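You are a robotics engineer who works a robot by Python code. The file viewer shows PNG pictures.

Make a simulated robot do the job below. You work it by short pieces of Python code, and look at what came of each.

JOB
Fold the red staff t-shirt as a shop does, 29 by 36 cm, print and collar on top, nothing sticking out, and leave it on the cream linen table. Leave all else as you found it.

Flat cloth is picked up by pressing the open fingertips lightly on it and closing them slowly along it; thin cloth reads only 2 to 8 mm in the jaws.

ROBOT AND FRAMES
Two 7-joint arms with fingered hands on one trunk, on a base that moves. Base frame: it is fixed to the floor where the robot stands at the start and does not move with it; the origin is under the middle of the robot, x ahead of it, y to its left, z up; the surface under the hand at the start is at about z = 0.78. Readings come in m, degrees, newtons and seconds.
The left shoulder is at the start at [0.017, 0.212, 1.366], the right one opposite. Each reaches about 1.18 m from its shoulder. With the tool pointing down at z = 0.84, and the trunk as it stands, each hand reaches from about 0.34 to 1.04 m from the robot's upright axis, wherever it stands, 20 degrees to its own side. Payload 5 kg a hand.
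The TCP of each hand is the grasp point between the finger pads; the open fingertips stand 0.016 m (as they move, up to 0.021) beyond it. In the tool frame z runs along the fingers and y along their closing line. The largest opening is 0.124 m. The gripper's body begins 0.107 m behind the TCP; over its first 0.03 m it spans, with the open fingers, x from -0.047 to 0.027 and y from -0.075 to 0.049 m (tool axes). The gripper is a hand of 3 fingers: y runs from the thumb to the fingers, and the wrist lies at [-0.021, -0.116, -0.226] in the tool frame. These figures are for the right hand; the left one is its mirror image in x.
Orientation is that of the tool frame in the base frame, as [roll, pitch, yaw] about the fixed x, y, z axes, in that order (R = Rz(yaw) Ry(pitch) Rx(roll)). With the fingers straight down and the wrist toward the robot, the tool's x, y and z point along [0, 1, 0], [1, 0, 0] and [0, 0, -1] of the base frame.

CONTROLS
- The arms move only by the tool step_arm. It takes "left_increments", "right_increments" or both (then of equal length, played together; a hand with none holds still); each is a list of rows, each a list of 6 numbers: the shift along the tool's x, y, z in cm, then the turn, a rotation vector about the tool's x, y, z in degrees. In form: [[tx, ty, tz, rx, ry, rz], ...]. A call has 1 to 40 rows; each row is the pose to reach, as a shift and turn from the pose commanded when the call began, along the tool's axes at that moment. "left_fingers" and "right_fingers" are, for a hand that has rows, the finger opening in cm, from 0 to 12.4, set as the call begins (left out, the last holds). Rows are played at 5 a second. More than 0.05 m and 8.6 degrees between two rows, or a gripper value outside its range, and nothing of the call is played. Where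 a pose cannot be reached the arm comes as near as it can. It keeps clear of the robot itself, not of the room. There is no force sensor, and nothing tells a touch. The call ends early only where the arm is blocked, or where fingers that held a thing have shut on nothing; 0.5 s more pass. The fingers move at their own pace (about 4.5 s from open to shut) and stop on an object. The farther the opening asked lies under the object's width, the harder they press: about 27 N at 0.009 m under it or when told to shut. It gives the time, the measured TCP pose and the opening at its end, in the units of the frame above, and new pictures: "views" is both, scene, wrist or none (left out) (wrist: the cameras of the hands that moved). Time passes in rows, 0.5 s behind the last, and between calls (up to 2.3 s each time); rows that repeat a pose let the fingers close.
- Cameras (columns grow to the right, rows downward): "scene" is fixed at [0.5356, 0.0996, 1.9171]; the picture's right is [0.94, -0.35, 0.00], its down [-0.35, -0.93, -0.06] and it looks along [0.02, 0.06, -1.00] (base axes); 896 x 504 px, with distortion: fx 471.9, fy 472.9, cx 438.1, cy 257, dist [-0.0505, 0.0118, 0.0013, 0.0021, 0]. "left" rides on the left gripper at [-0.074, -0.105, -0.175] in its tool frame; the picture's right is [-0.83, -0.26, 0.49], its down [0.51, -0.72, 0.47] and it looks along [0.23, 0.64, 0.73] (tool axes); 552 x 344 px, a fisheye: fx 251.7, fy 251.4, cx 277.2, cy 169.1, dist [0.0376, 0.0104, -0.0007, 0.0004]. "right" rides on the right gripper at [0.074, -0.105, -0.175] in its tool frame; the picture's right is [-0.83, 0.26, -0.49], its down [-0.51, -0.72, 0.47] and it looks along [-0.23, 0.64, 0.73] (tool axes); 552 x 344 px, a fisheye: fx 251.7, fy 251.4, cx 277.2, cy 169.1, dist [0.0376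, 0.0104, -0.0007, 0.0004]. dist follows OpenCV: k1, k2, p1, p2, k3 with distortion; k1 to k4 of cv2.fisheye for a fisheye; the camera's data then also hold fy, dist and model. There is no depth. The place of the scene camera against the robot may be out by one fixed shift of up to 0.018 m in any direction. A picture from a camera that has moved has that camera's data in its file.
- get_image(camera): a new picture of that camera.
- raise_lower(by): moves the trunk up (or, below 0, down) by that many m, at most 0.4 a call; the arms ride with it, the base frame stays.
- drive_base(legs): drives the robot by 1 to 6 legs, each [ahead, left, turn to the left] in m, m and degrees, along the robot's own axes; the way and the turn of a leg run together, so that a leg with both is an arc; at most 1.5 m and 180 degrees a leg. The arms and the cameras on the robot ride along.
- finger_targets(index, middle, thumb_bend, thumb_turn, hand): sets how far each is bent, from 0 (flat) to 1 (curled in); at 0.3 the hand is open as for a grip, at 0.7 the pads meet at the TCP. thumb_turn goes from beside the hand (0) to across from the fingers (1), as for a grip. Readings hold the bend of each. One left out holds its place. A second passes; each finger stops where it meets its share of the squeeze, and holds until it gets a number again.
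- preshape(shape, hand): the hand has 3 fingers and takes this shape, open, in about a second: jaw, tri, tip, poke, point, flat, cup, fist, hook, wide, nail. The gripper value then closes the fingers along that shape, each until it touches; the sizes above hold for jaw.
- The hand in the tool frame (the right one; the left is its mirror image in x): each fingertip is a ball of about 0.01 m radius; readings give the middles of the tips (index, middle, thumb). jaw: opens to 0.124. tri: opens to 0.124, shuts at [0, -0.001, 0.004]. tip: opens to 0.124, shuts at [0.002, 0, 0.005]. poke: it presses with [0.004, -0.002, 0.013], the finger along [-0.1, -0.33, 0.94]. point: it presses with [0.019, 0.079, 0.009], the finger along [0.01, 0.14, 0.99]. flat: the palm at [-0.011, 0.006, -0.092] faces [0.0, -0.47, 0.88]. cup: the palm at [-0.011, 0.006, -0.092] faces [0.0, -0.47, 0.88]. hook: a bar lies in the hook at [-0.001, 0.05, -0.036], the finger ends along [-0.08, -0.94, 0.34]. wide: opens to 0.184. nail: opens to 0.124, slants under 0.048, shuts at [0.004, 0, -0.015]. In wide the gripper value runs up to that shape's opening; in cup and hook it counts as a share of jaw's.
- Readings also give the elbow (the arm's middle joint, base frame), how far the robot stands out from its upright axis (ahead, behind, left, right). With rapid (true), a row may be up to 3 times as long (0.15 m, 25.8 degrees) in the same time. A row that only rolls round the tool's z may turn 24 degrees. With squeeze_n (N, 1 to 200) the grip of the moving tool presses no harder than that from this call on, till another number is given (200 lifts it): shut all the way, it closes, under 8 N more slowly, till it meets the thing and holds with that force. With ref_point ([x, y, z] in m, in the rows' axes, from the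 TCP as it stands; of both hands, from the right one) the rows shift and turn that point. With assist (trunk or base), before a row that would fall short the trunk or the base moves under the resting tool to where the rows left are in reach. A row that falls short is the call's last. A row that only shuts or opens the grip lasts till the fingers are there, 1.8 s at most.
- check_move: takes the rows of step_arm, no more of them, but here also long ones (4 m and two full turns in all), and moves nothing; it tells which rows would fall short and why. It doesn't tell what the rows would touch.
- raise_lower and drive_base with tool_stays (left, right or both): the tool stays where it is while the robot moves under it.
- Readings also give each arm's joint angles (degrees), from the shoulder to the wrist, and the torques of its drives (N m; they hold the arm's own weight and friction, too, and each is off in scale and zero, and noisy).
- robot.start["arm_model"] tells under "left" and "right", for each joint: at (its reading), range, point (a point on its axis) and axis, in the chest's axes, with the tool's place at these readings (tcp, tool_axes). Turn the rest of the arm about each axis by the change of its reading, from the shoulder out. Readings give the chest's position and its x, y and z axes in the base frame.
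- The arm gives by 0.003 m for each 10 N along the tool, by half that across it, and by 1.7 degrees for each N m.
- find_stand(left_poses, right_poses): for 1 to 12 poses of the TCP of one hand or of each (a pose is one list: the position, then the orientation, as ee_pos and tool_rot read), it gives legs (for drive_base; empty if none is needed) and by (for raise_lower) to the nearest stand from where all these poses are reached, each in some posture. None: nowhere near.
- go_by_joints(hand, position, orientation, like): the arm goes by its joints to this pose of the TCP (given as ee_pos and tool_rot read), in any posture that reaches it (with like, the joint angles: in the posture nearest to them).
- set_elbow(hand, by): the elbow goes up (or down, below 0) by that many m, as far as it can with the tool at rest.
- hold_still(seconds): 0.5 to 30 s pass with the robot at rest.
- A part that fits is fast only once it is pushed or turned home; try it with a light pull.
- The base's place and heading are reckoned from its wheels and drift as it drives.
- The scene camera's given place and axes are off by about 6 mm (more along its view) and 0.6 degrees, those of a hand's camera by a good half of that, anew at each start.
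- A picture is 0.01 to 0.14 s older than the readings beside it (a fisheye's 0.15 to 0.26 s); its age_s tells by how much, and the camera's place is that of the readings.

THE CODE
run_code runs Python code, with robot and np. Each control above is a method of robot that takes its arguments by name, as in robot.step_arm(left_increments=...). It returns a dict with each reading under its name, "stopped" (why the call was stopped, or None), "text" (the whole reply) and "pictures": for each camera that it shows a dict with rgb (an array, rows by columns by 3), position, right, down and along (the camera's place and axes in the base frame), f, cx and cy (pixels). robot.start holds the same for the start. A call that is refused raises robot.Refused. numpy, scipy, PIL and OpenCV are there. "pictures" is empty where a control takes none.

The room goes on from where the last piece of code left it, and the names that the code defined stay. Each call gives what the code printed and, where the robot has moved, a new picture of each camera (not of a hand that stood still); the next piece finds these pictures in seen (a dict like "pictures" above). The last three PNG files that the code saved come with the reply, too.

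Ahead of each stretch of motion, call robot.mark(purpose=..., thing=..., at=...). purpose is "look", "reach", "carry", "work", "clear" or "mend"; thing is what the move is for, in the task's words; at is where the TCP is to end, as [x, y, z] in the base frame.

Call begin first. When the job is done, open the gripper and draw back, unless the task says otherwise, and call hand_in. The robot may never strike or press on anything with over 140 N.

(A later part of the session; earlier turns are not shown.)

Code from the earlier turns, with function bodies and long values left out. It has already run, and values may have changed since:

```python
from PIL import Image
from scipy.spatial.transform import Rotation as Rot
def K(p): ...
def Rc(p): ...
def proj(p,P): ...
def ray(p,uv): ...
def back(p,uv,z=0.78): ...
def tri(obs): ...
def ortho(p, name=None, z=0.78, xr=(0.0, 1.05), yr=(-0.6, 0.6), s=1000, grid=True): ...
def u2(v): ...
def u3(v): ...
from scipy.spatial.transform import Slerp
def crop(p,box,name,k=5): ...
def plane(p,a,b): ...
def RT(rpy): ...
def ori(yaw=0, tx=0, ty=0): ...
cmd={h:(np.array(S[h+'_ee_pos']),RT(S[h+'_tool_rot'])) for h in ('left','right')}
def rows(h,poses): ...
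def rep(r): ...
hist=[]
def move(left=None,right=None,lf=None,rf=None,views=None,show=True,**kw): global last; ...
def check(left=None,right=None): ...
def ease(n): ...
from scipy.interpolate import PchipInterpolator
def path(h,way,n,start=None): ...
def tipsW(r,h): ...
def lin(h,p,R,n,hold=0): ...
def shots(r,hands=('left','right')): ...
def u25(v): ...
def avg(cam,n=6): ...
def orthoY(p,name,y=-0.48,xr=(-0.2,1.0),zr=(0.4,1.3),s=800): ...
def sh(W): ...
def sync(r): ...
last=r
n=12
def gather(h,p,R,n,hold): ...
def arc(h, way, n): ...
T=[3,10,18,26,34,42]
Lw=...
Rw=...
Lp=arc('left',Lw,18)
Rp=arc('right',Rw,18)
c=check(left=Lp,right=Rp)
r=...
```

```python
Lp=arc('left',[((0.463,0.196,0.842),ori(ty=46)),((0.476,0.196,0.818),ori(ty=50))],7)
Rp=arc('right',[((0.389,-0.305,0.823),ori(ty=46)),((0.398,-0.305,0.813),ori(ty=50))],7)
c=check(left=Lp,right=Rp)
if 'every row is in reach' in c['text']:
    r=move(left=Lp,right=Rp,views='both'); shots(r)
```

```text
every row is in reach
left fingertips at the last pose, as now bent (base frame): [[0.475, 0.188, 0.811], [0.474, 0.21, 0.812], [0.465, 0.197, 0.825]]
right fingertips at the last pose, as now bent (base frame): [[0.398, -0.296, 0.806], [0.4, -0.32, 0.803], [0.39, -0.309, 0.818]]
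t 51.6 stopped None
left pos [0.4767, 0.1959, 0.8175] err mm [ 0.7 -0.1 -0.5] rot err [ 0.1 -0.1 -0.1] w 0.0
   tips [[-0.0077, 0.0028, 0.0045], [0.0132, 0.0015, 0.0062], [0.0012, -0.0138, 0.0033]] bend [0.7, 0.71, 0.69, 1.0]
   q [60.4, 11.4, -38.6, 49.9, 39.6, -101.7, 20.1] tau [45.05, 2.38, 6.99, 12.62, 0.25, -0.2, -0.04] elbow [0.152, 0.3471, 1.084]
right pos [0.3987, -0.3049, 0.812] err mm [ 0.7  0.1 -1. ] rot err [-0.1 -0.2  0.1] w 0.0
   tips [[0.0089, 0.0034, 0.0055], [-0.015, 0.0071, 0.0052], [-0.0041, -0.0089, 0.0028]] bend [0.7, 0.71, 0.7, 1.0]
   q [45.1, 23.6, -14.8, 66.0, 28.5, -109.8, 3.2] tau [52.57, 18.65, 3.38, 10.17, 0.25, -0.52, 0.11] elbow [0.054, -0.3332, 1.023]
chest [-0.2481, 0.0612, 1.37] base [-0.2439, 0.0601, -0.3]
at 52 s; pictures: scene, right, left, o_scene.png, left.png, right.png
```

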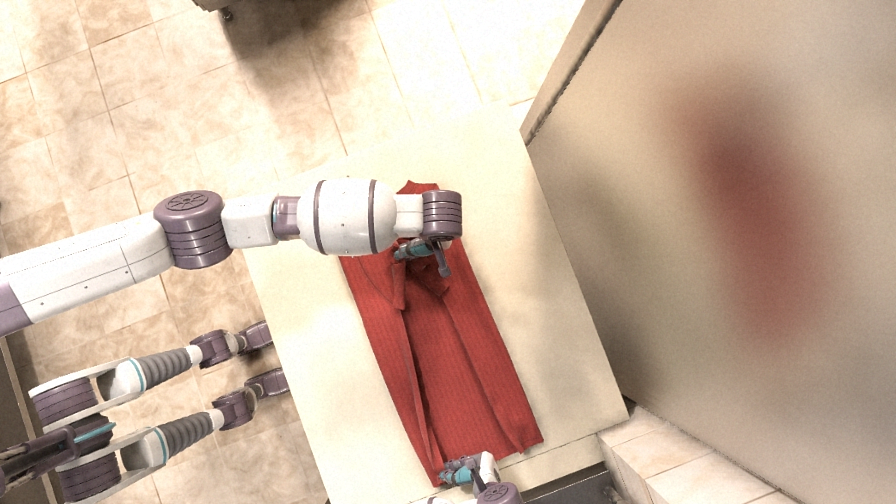

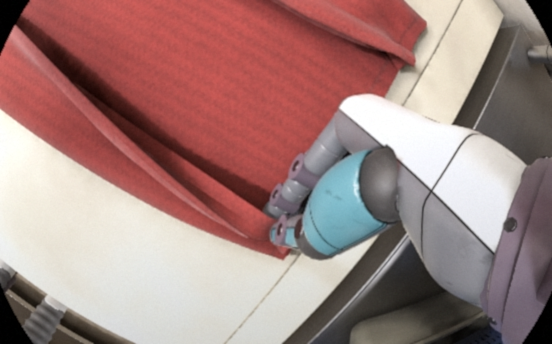

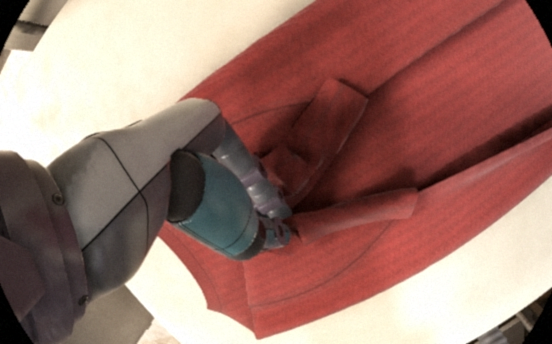

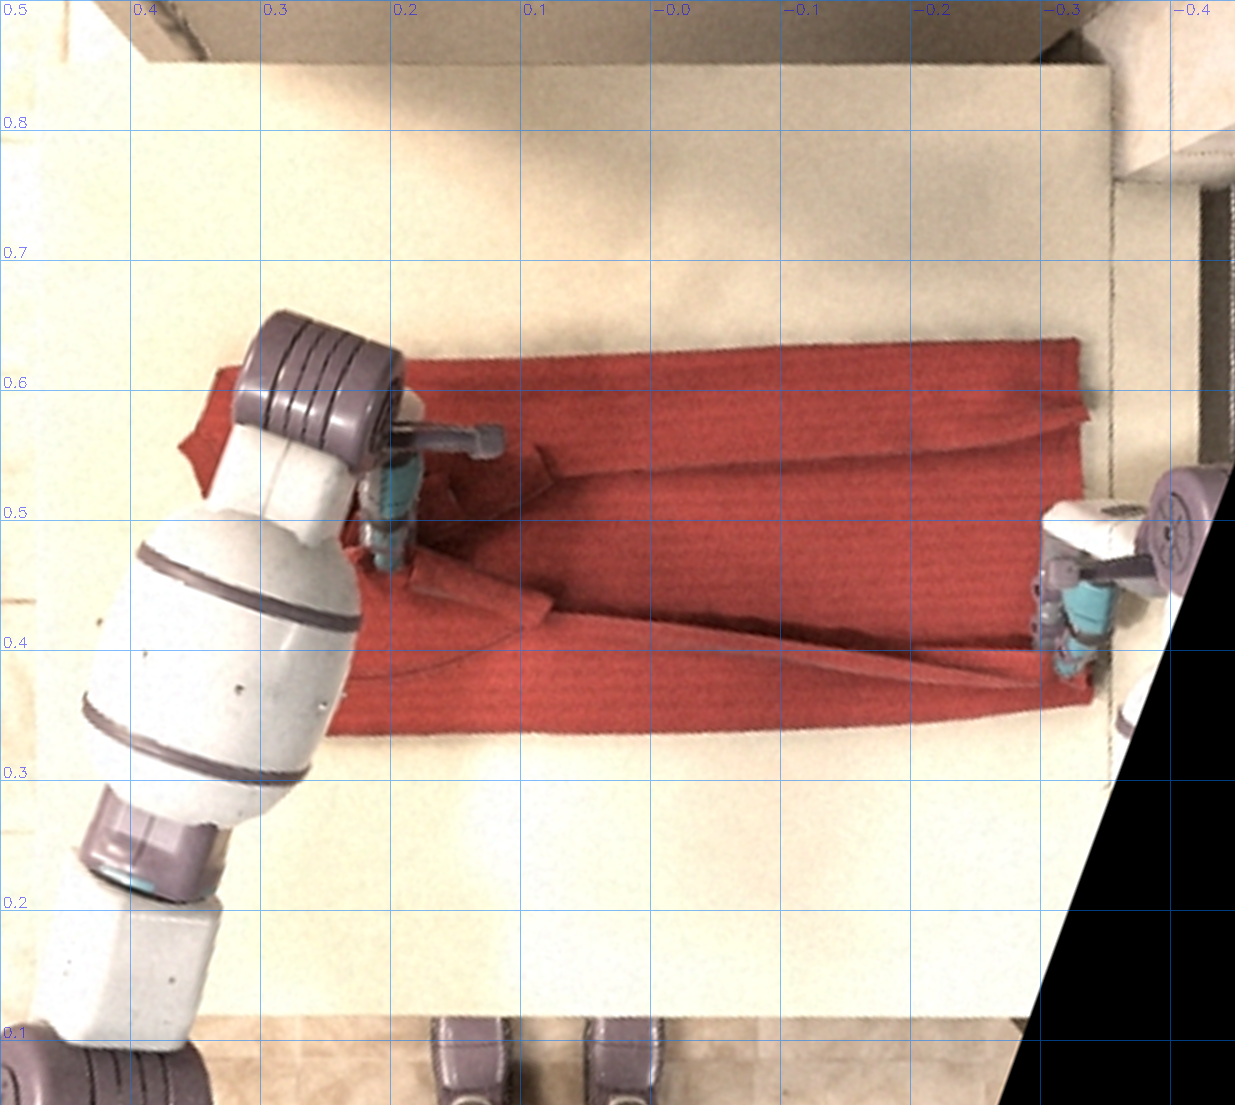

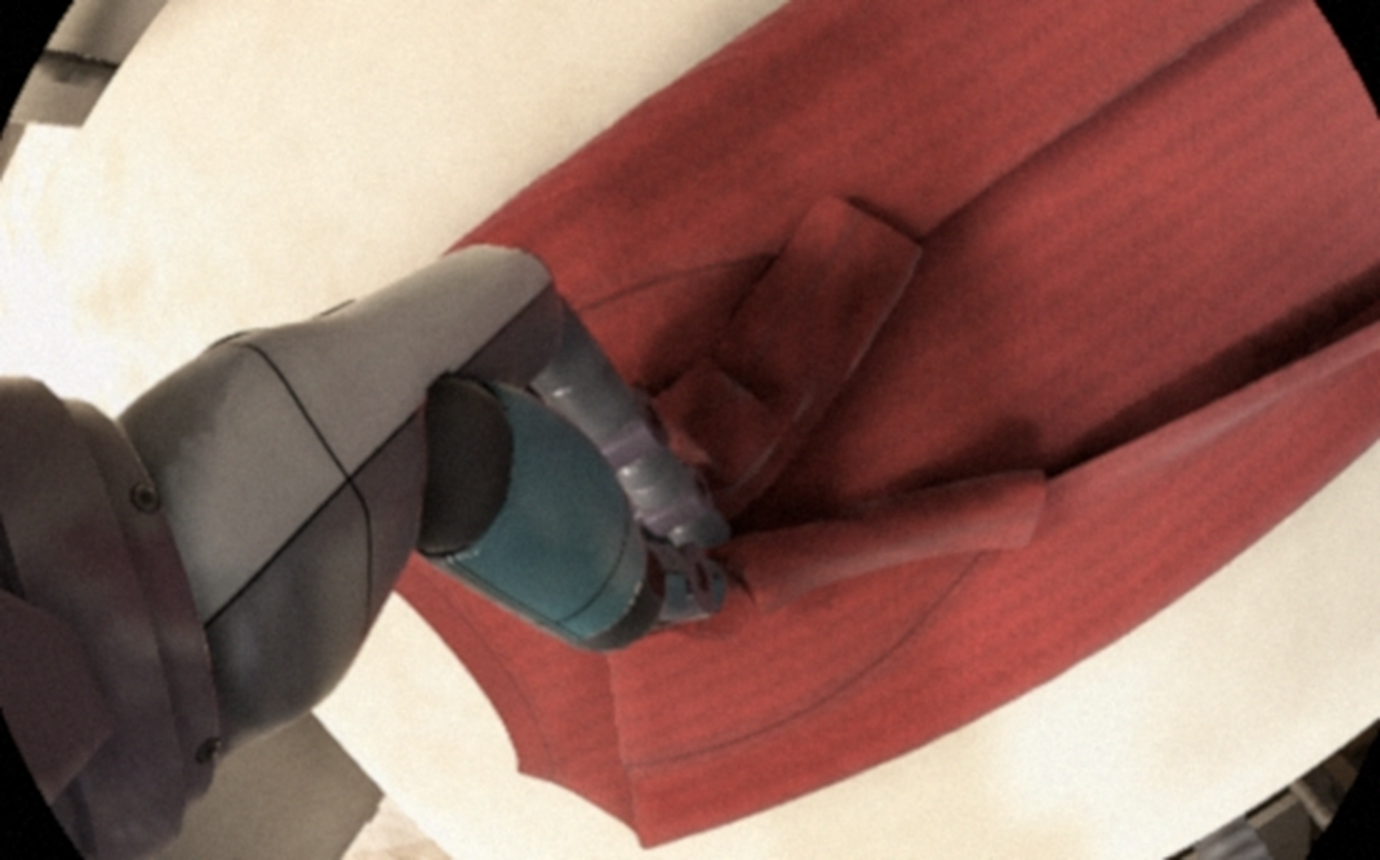

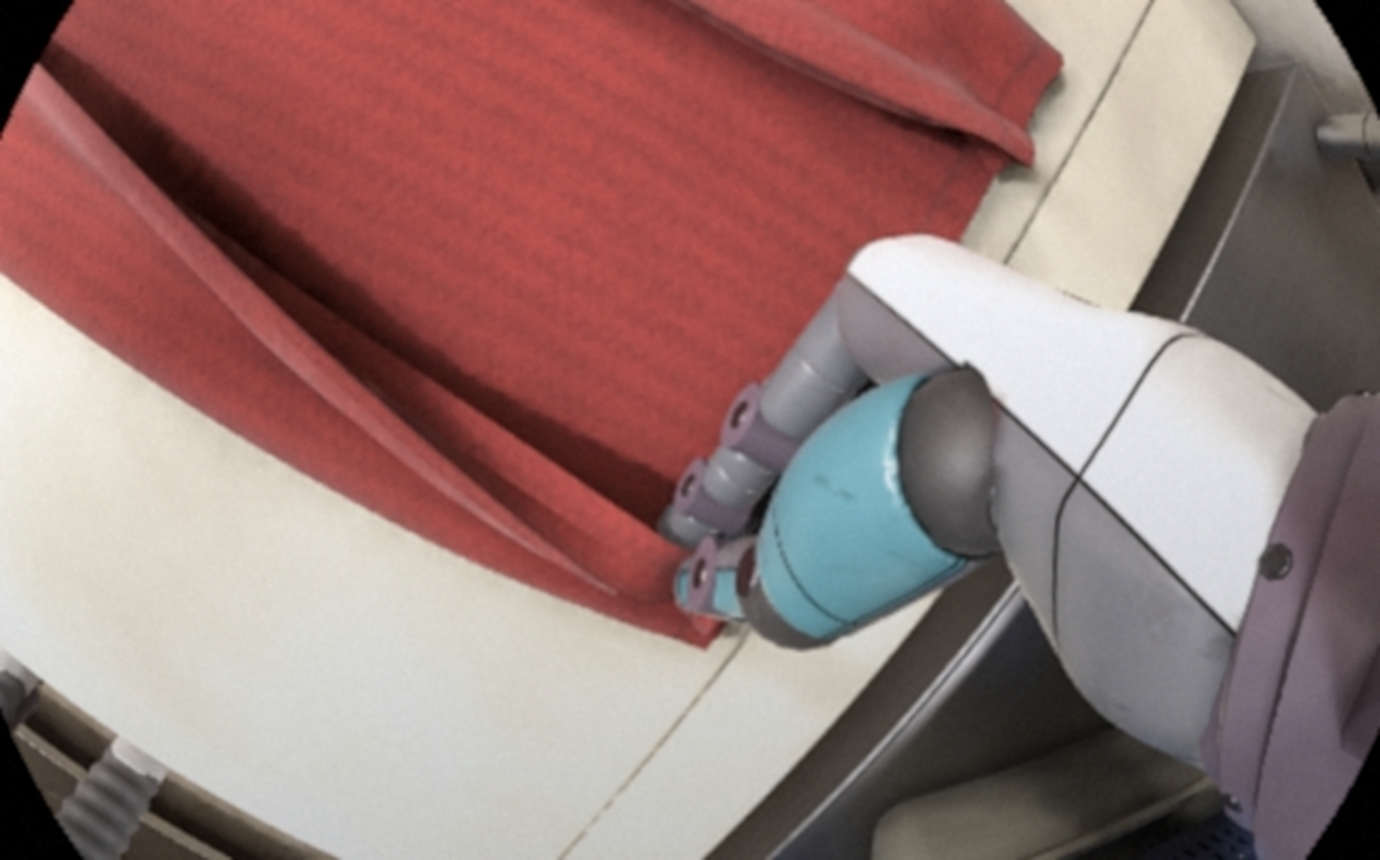

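```python
robot.mark(purpose="clear",thing="red staff t-shirt: let go of the near flap",at=[0.53,0.196,0.87])
Lp=arc('left',[((0.490,0.196,0.823),ori(ty=28)),((0.501,0.196,0.820),ori(ty=2))],9)
Rp=arc('right',[((0.410,-0.304,0.818),ori(ty=28)),((0.420,-0.302,0.813),ori(ty=2))],9)
r=move(left=Lp,right=Rp,lf=4.0,rf=4.0,views='both'); shots(r)
```

```text
t 54.7 stopped None
left pos [0.5017, 0.1963, 0.8188] err mm [ 0.7  0.3 -1.2] rot err [-0.1  0.2 -0.1] w 0.0403
   tips [[-0.0075, 0.0278, 0.0044], [0.017, 0.0293, 0.0052], [-0.0004, -0.0305, 0.0035]] bend [0.57, 0.57, 0.57, 1.0]
   q [40.6, 24.1, -37.7, 90.0, 16.9, -71.8, 35.8] tau [34.11, 6.17, 11.13, 13.11, -0.31, 1.03, 0.05] elbow [0.02, 0.449, 0.9961]
right pos [0.4202, -0.3019, 0.8121] err mm [ 0.2  0.1 -0.9] rot err [-0.   0.1  0.1] w 0.0398
   tips [[0.0092, 0.0287, 0.005], [-0.0161, 0.03, 0.0053], [0.0002, -0.0312, 0.0041]] bend [0.57, 0.57, 0.57, 1.0]
   q [20.0, 26.2, -3.0, 98.9, 23.4, -71.6, 7.0] tau [33.44, 22.87, 4.29, 11.49, 0.15, 0.63, 0.27] elbow [-0.1189, -0.36, 0.9481]
chest [-0.2478, 0.0612, 1.37] base [-0.2439, 0.0601, -0.3]
at 55 s; pictures: scene, right, left, o_scene.png, left.png, right.png
```

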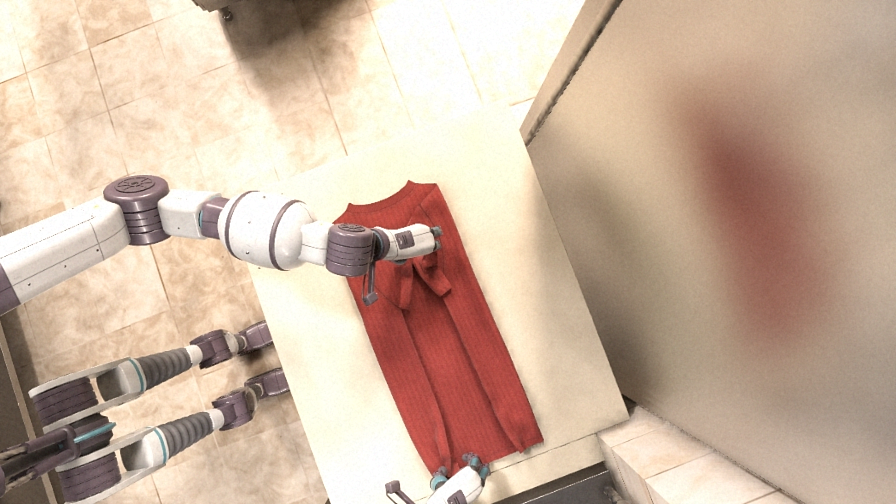

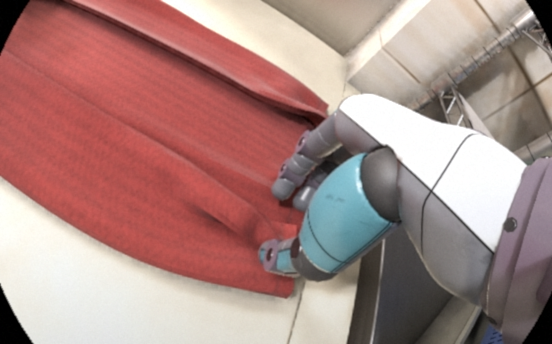

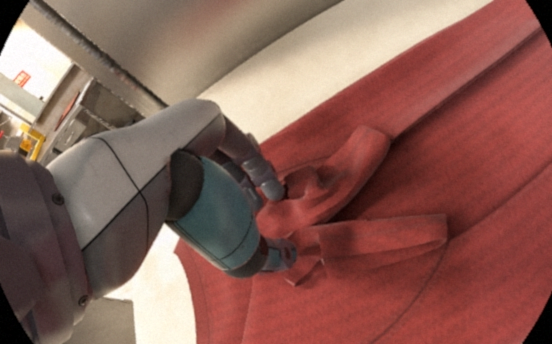

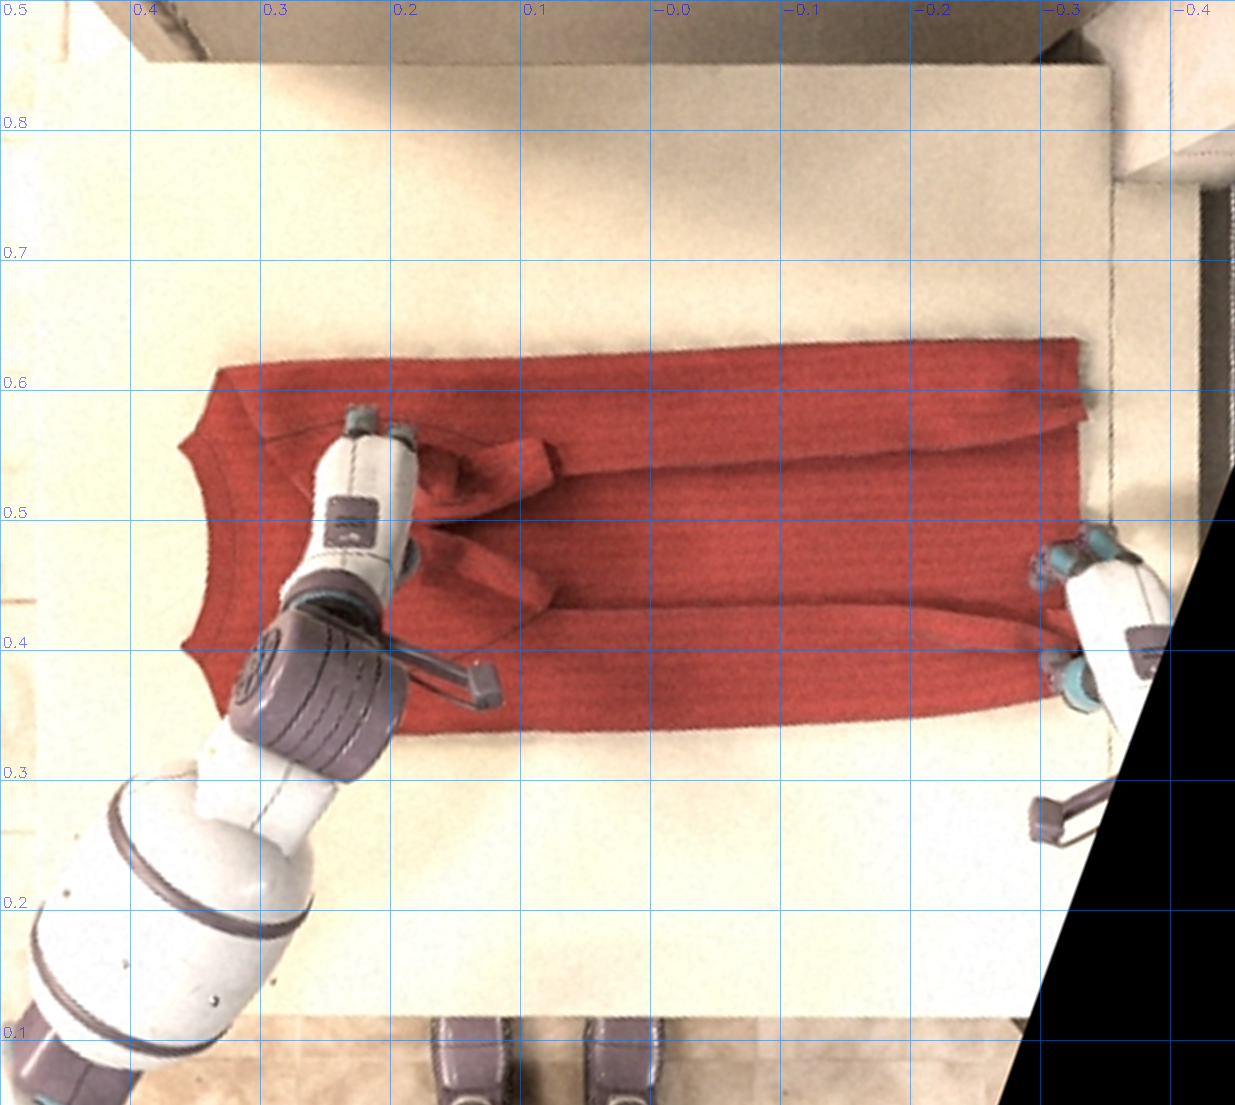

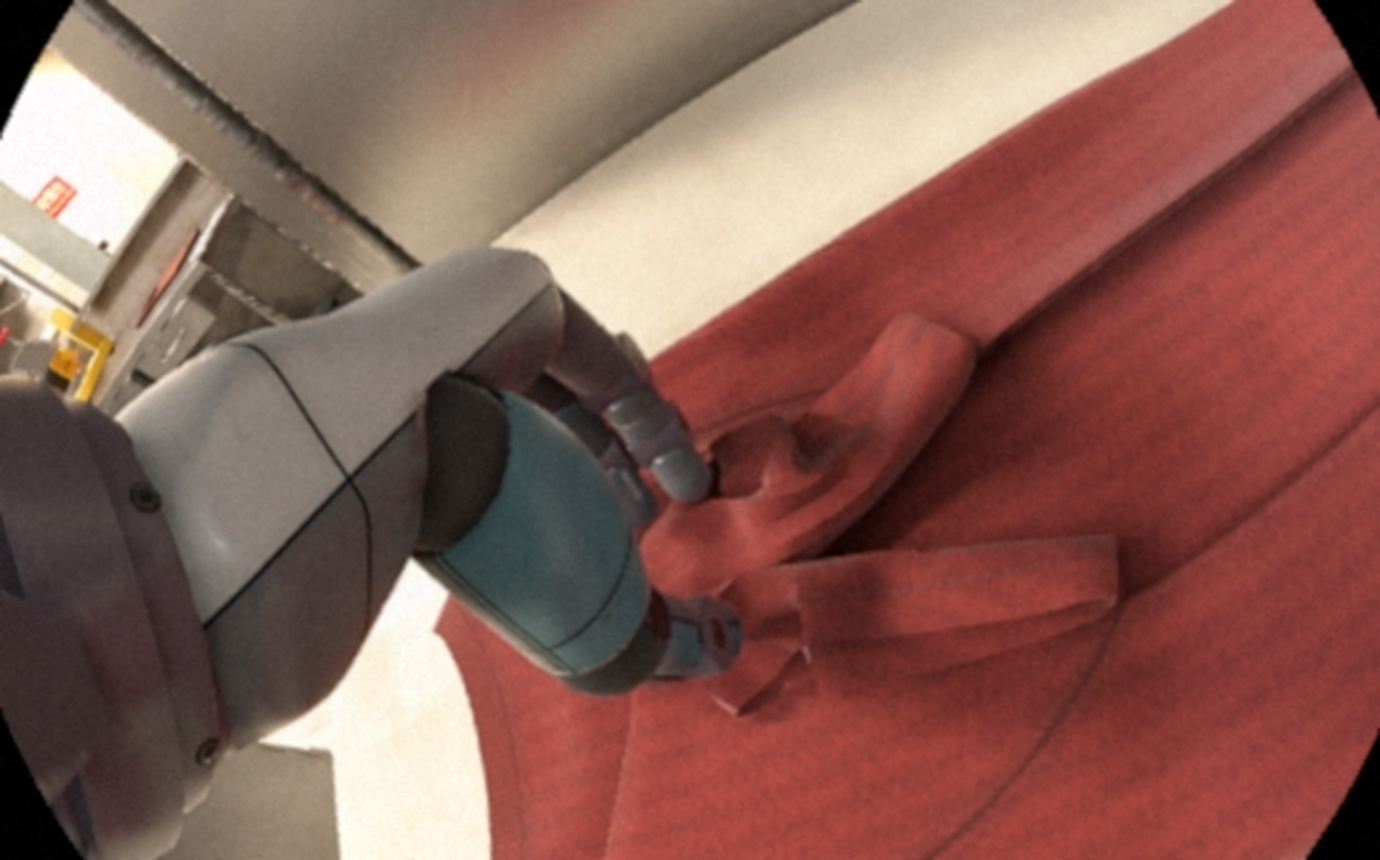

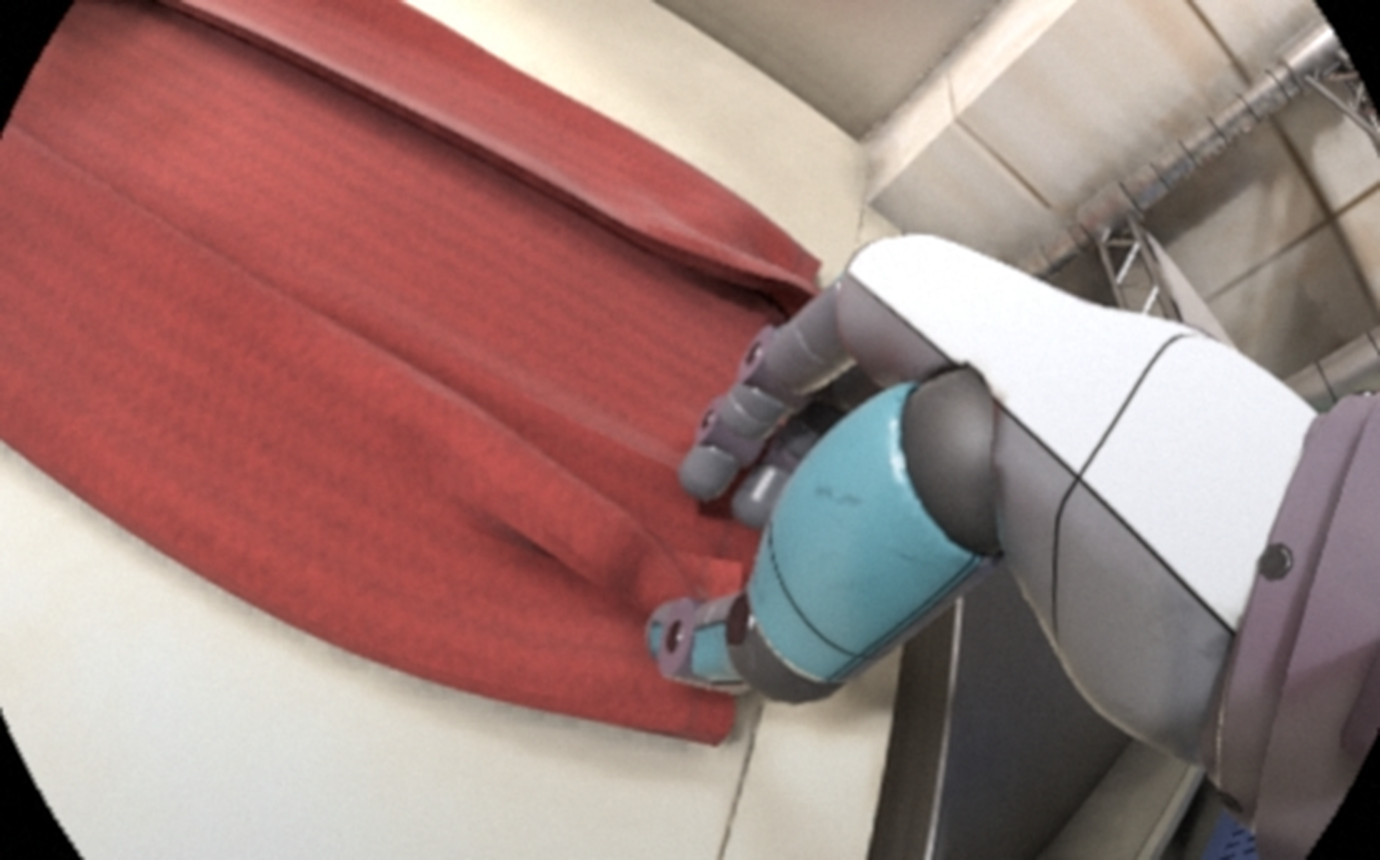

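```python
LP=[h['pictures']['left'] for h in hist if 'left' in h['pictures']]
ortho(LP[-2],'c1.png',z=0.0,xr=(-0.6,2.0),yr=(0.2,2.4),s=400)
ortho(LP[-5],'c2.png',z=0.0,xr=(-0.6,2.0),yr=(0.2,2.4),s=400)
ortho(seen['scene'],'c3.png',z=0.0,xr=(-1.3,1.5),yr=(0.0,2.2),s=400)
```

```text
at 55 s; pictures: c1.png, c2.png, c3.png
```

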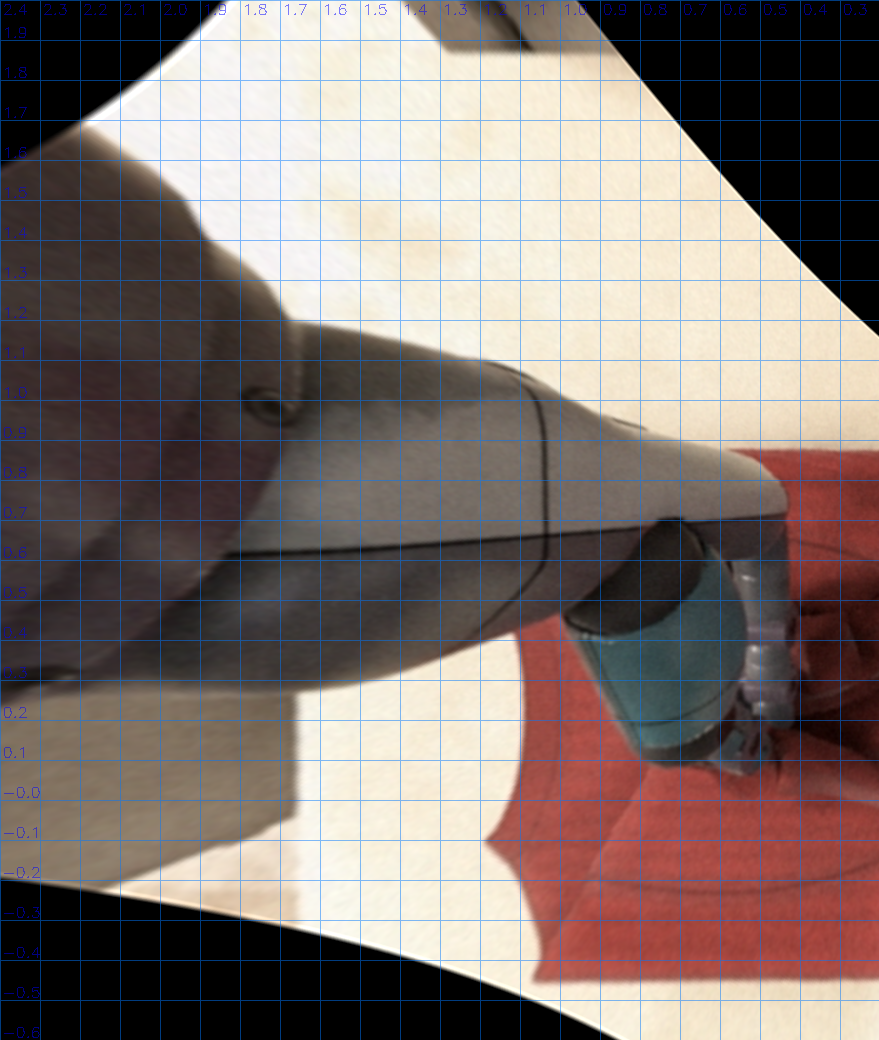

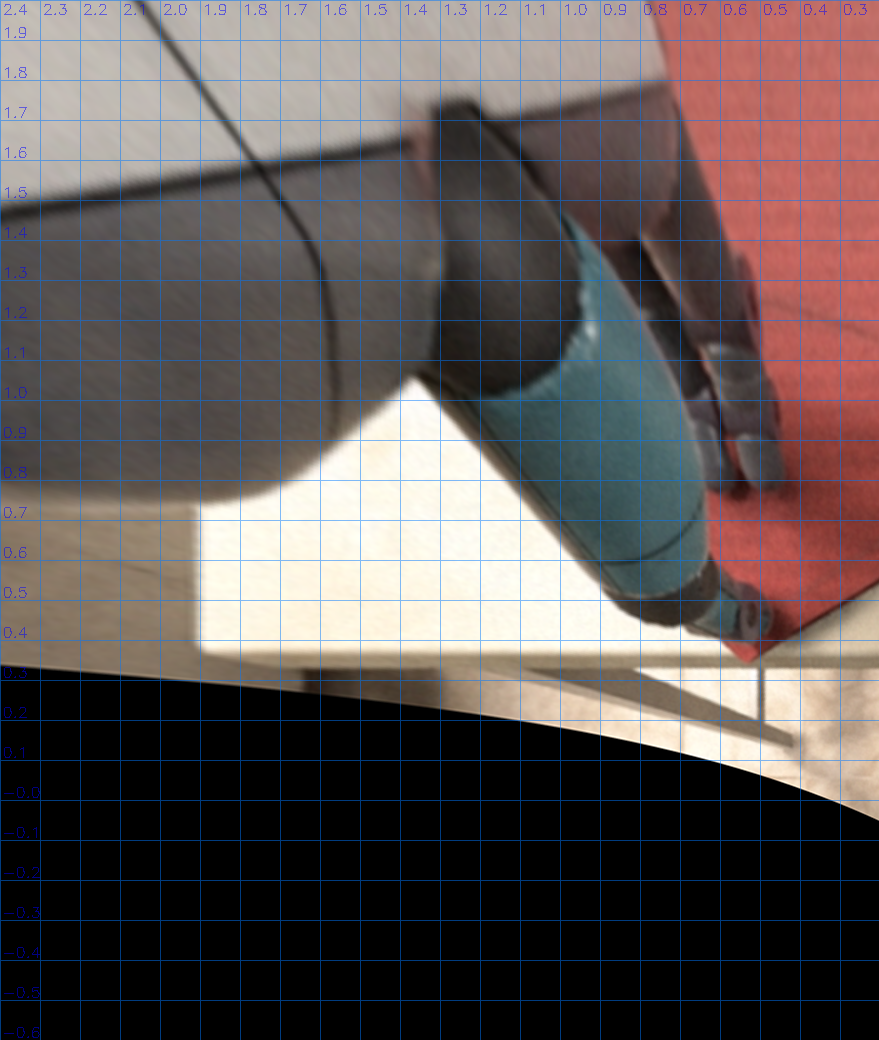

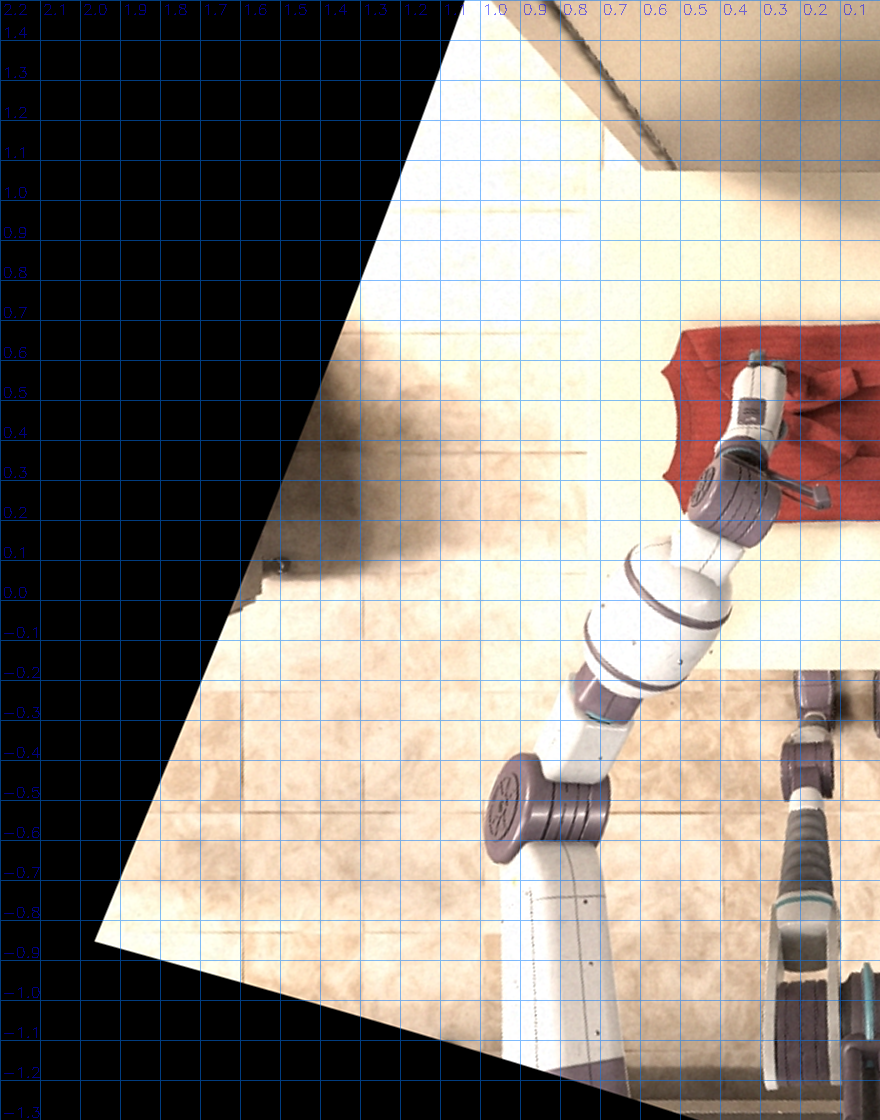

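```python
def virt(W,b):
    bx,by,bh=last['robot x, y, heading']
    Rz=Rot.from_euler('z',bh-b[2],degrees=True)
    return [(Rz.apply(np.array(p)-[b[0],b[1],0])+[bx,by,0],Rz*R) for p,R in W]
def O(tx): return ori(yaw=-90,tx=tx)
b1=(0.477,0.97,-90); b2=(0.477,0.635,-90)
def seq(x):
    a=virt([((x,0.35,0.89),O(0)),((x,0.35,0.80),O(5)),((x,0.52,0.80),O(5)),((x,0.47,0.79),O(-25)),((x,0.455,0.78),O(-48)),((x,0.485,0.795),O(-48)),((x,0.43,0.89),O(-20)),((x,0.335,0.99),O(10))],b1)
    a+=virt([((x,-0.09,0.92),O(30)),((x,-0.15,0.83),O(45)),((x,-0.19,0.87),O(30))],b2)
    return a
c=check(left=seq(0.597),right=seq(0.357))
```

```text
every row is in reach
left fingertips at the last pose, as now bent (base frame): [[0.605, 0.167, 0.85], [0.606, 0.191, 0.849], [0.554, 0.176, 0.881]]
right fingertips at the last pose, as now bent (base frame): [[0.604, -0.055, 0.85], [0.605, -0.08, 0.849], [0.553, -0.064, 0.881]]
at 55 s; pictures: scene
```

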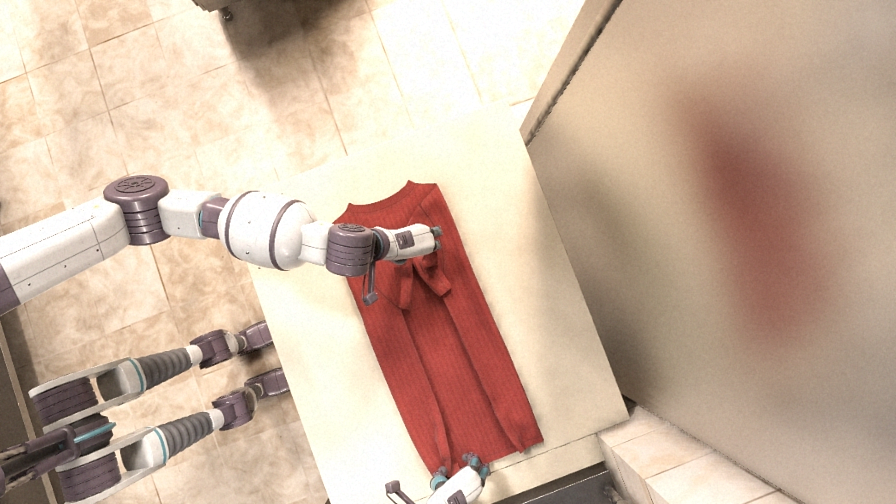

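```python
robot.mark(purpose="reach",thing="red staff t-shirt: both shoulders, from the table's collar end",at=[0.597,0.35,0.80])
n=13
Lp=path('left',[((0.501,0.196,0.855),ori()),((0.46,0.19,0.888),ori()),((0.356,0.177,0.89),ori())],n)
Rp=path('right',[((0.42,-0.30,0.85),ori()),((0.40,-0.23,0.888),ori()),((0.356,-0.063,0.89),ori())],n)
r=move(left=Lp,right=Rp,lf=8.0,rf=8.0,show=False)
r=robot.drive_base(legs=[[-0.074,0.64,-45]]); last=r; sync(r); rep(r); print(r['stands out'])
shots(r,())
```

```text
t 64.5 stopped None
left pos [0.4404, 0.3283, 0.8888] err mm [0. 0. 0.] rot err [0. 0. 0.] w 0.079
   tips [[-0.0083, 0.0497, 0.0052], [0.0157, 0.0491, 0.0052], [0.0003, -0.0512, 0.0041]] bend [0.44, 0.45, 0.45, 0.99]
   q [30.6, 30.7, -37.3, 117.7, 12.7, -85.2, 44.5] tau [25.7, 8.64, 9.8, 12.36, -0.7, 0.97, 0.12] elbow [0.3791, 0.849, 0.98]
right pos [0.2701, 0.1595, 0.8888] err mm [0. 0. 0.] rot err [0. 0. 0.] w 0.0795
   tips [[0.0086, 0.0484, 0.005], [-0.0161, 0.0497, 0.0057], [0.0001, -0.0502, 0.004]] bend [0.44, 0.44, 0.45, 0.99]
   q [20.0, 13.2, -18.1, 117.9, 2.9, -88.2, 22.0] tau [32.03, 3.74, 1.14, 10.98, -0.12, 0.61, 0.22] elbow [-0.1929, 0.365, 0.9101]
chest [-0.0671, 0.6766, 1.3697] base [-0.0681, 0.6711, -45.1]
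[0.69, 0.26, 0.53, 0.39]
at 64 s; pictures: scene, right, left, o_scene.png
```

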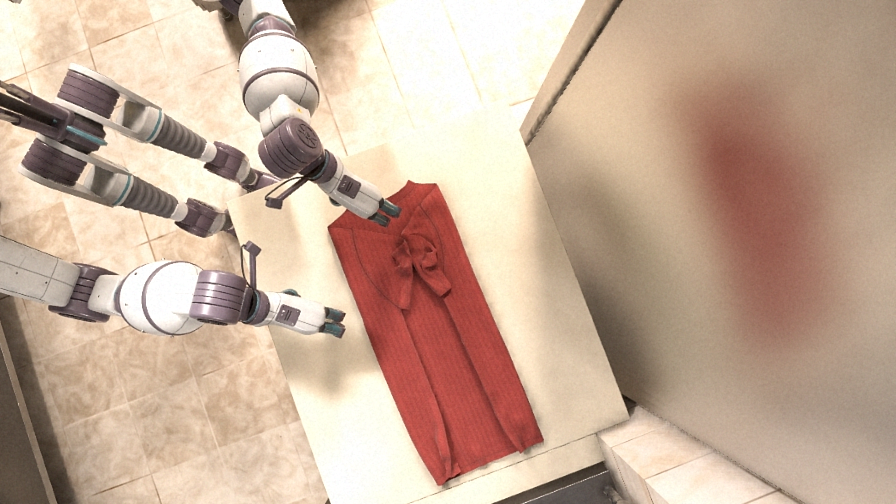

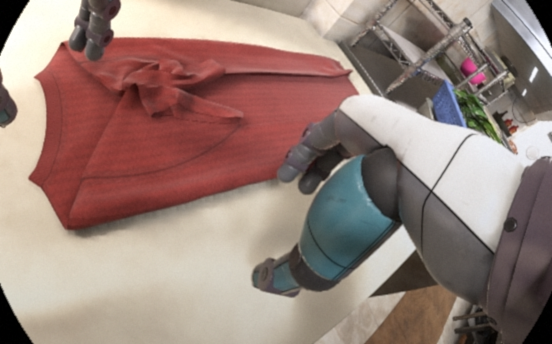

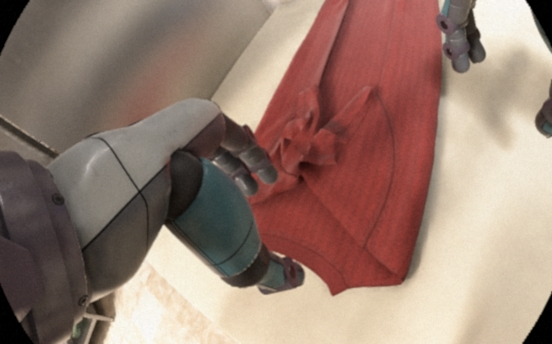

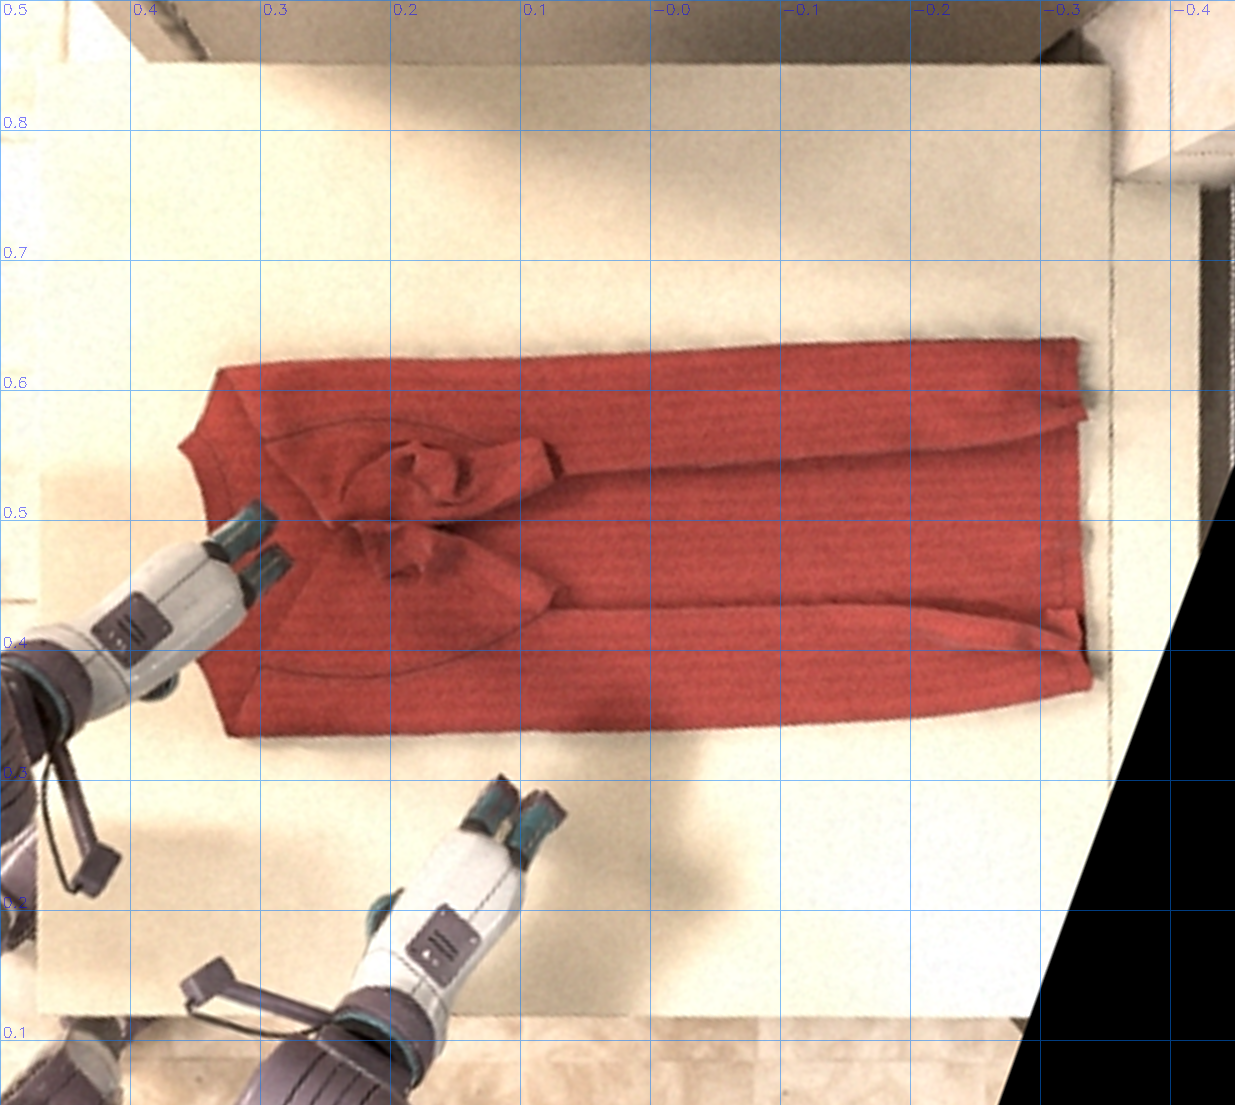

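```python
r=robot.drive_base(legs=[[-0.084,0.599,-44.9]]); last=r; sync(r); rep(r); print(r['stands out'])
ortho(r['pictures']['scene'],'o_scene.png',z=0.79,xr=(0.05,0.9),yr=(-0.4,0.65),s=1200)
```

```text
t 70.4 stopped None
left pos [0.57, 0.3782, 0.8887] err mm [0. 0. 0.] rot err [0. 0. 0.] w 0.079
   tips [[-0.0083, 0.0497, 0.0052], [0.0157, 0.0491, 0.0052], [0.0003, -0.0512, 0.0041]] bend [0.44, 0.45, 0.45, 0.99]
   q [30.6, 30.7, -37.3, 117.7, 12.7, -85.2, 44.5] tau [25.41, 8.34, 9.84, 12.82, -0.71, 0.93, 0.13] elbow [0.897, 0.788, 0.9801]
right pos [0.3302, 0.3802, 0.889] err mm [0. 0. 0.] rot err [0. 0. 0.] w 0.0795
   tips [[0.0086, 0.0484, 0.005], [-0.0161, 0.0497, 0.0057], [0.0001, -0.0502, 0.004]] bend [0.44, 0.44, 0.45, 0.99]
   q [20.0, 13.2, -18.1, 117.9, 2.9, -88.2, 22.0] tau [31.44, 3.55, 0.99, 11.3, -0.08, 0.68, 0.21] elbow [0.1499, 0.854, 0.9101]
chest [0.4601, 0.984, 1.3699] base [0.4599, 0.9789, -90.5]
[0.69, 0.26, 0.53, 0.39]
at 70 s; pictures: scene, right, left, o_scene.png
```

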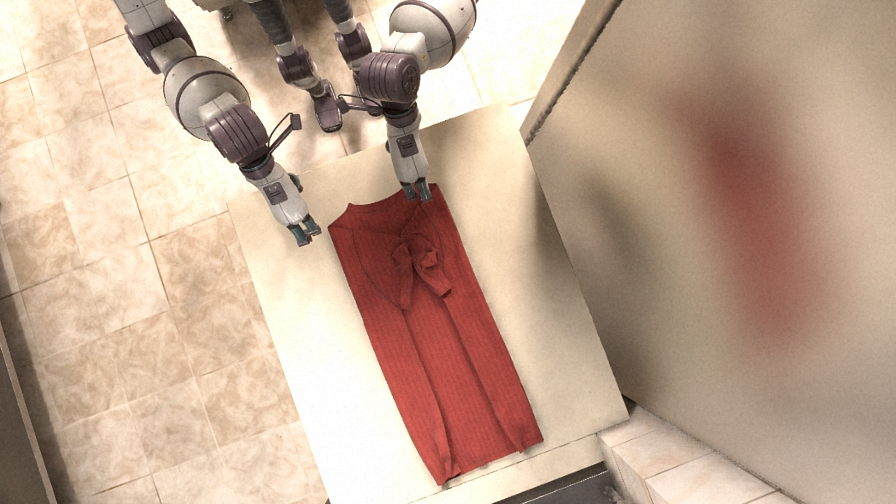

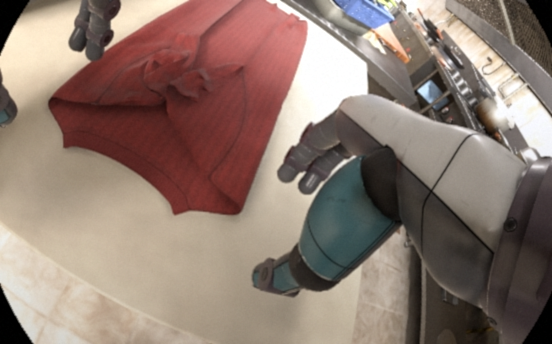

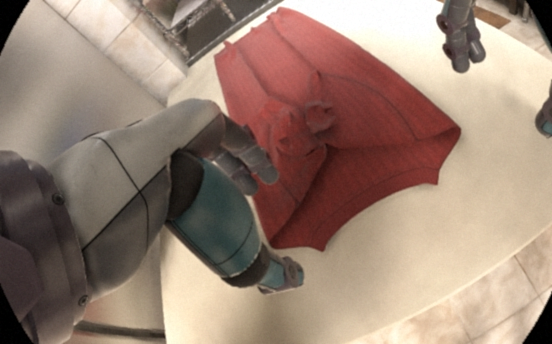

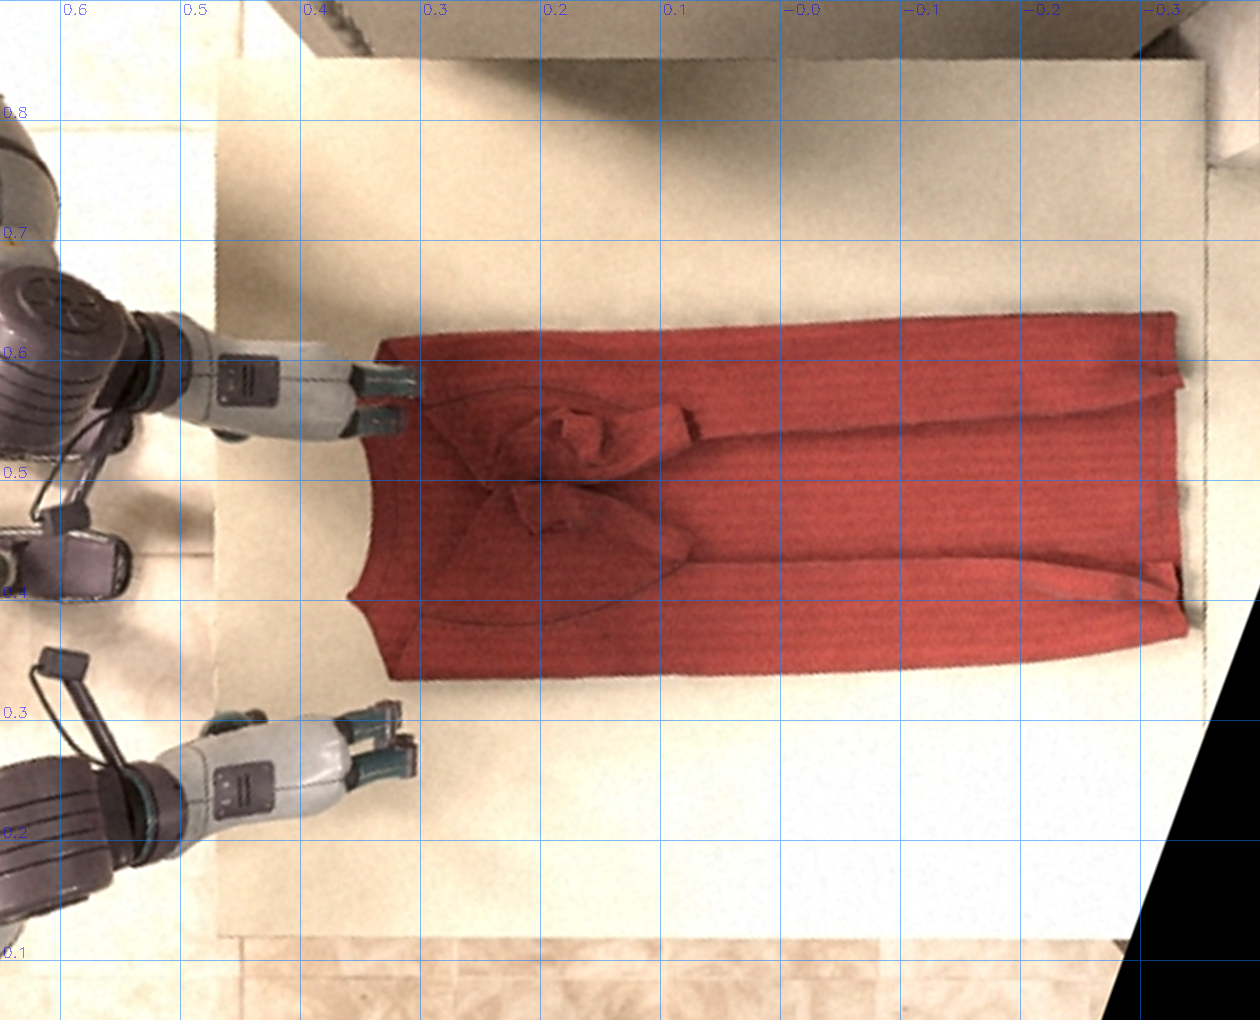

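```python
# small correction of each hand camera from where its own fingertips appear
def fixcam(p,h):
    q=dict(p); d={'left':(-5/3,-2/3),'right':(15/3,-8/3)}[h]
    q['cx']=p['cx']+d[0]; q['cy']=p['cy']+d[1]; return q
PL,PR=fixcam(seen['left'],'left'),fixcam(seen['right'],'right')
a=ortho(PL,'oL.png',z=0.787,xr=(0.25,0.75),yr=(0.1,0.55),s=2200)
b=ortho(PR,'oR.png',z=0.787,xr=(0.25,0.75),yr=(0.1,0.55),s=2200)
Image.fromarray(seen['right']['rgb']).resize((1656,1032),Image.LANCZOS).save('right.png')
```

```text
at 70 s; pictures: oL.png, oR.png, right.png
```

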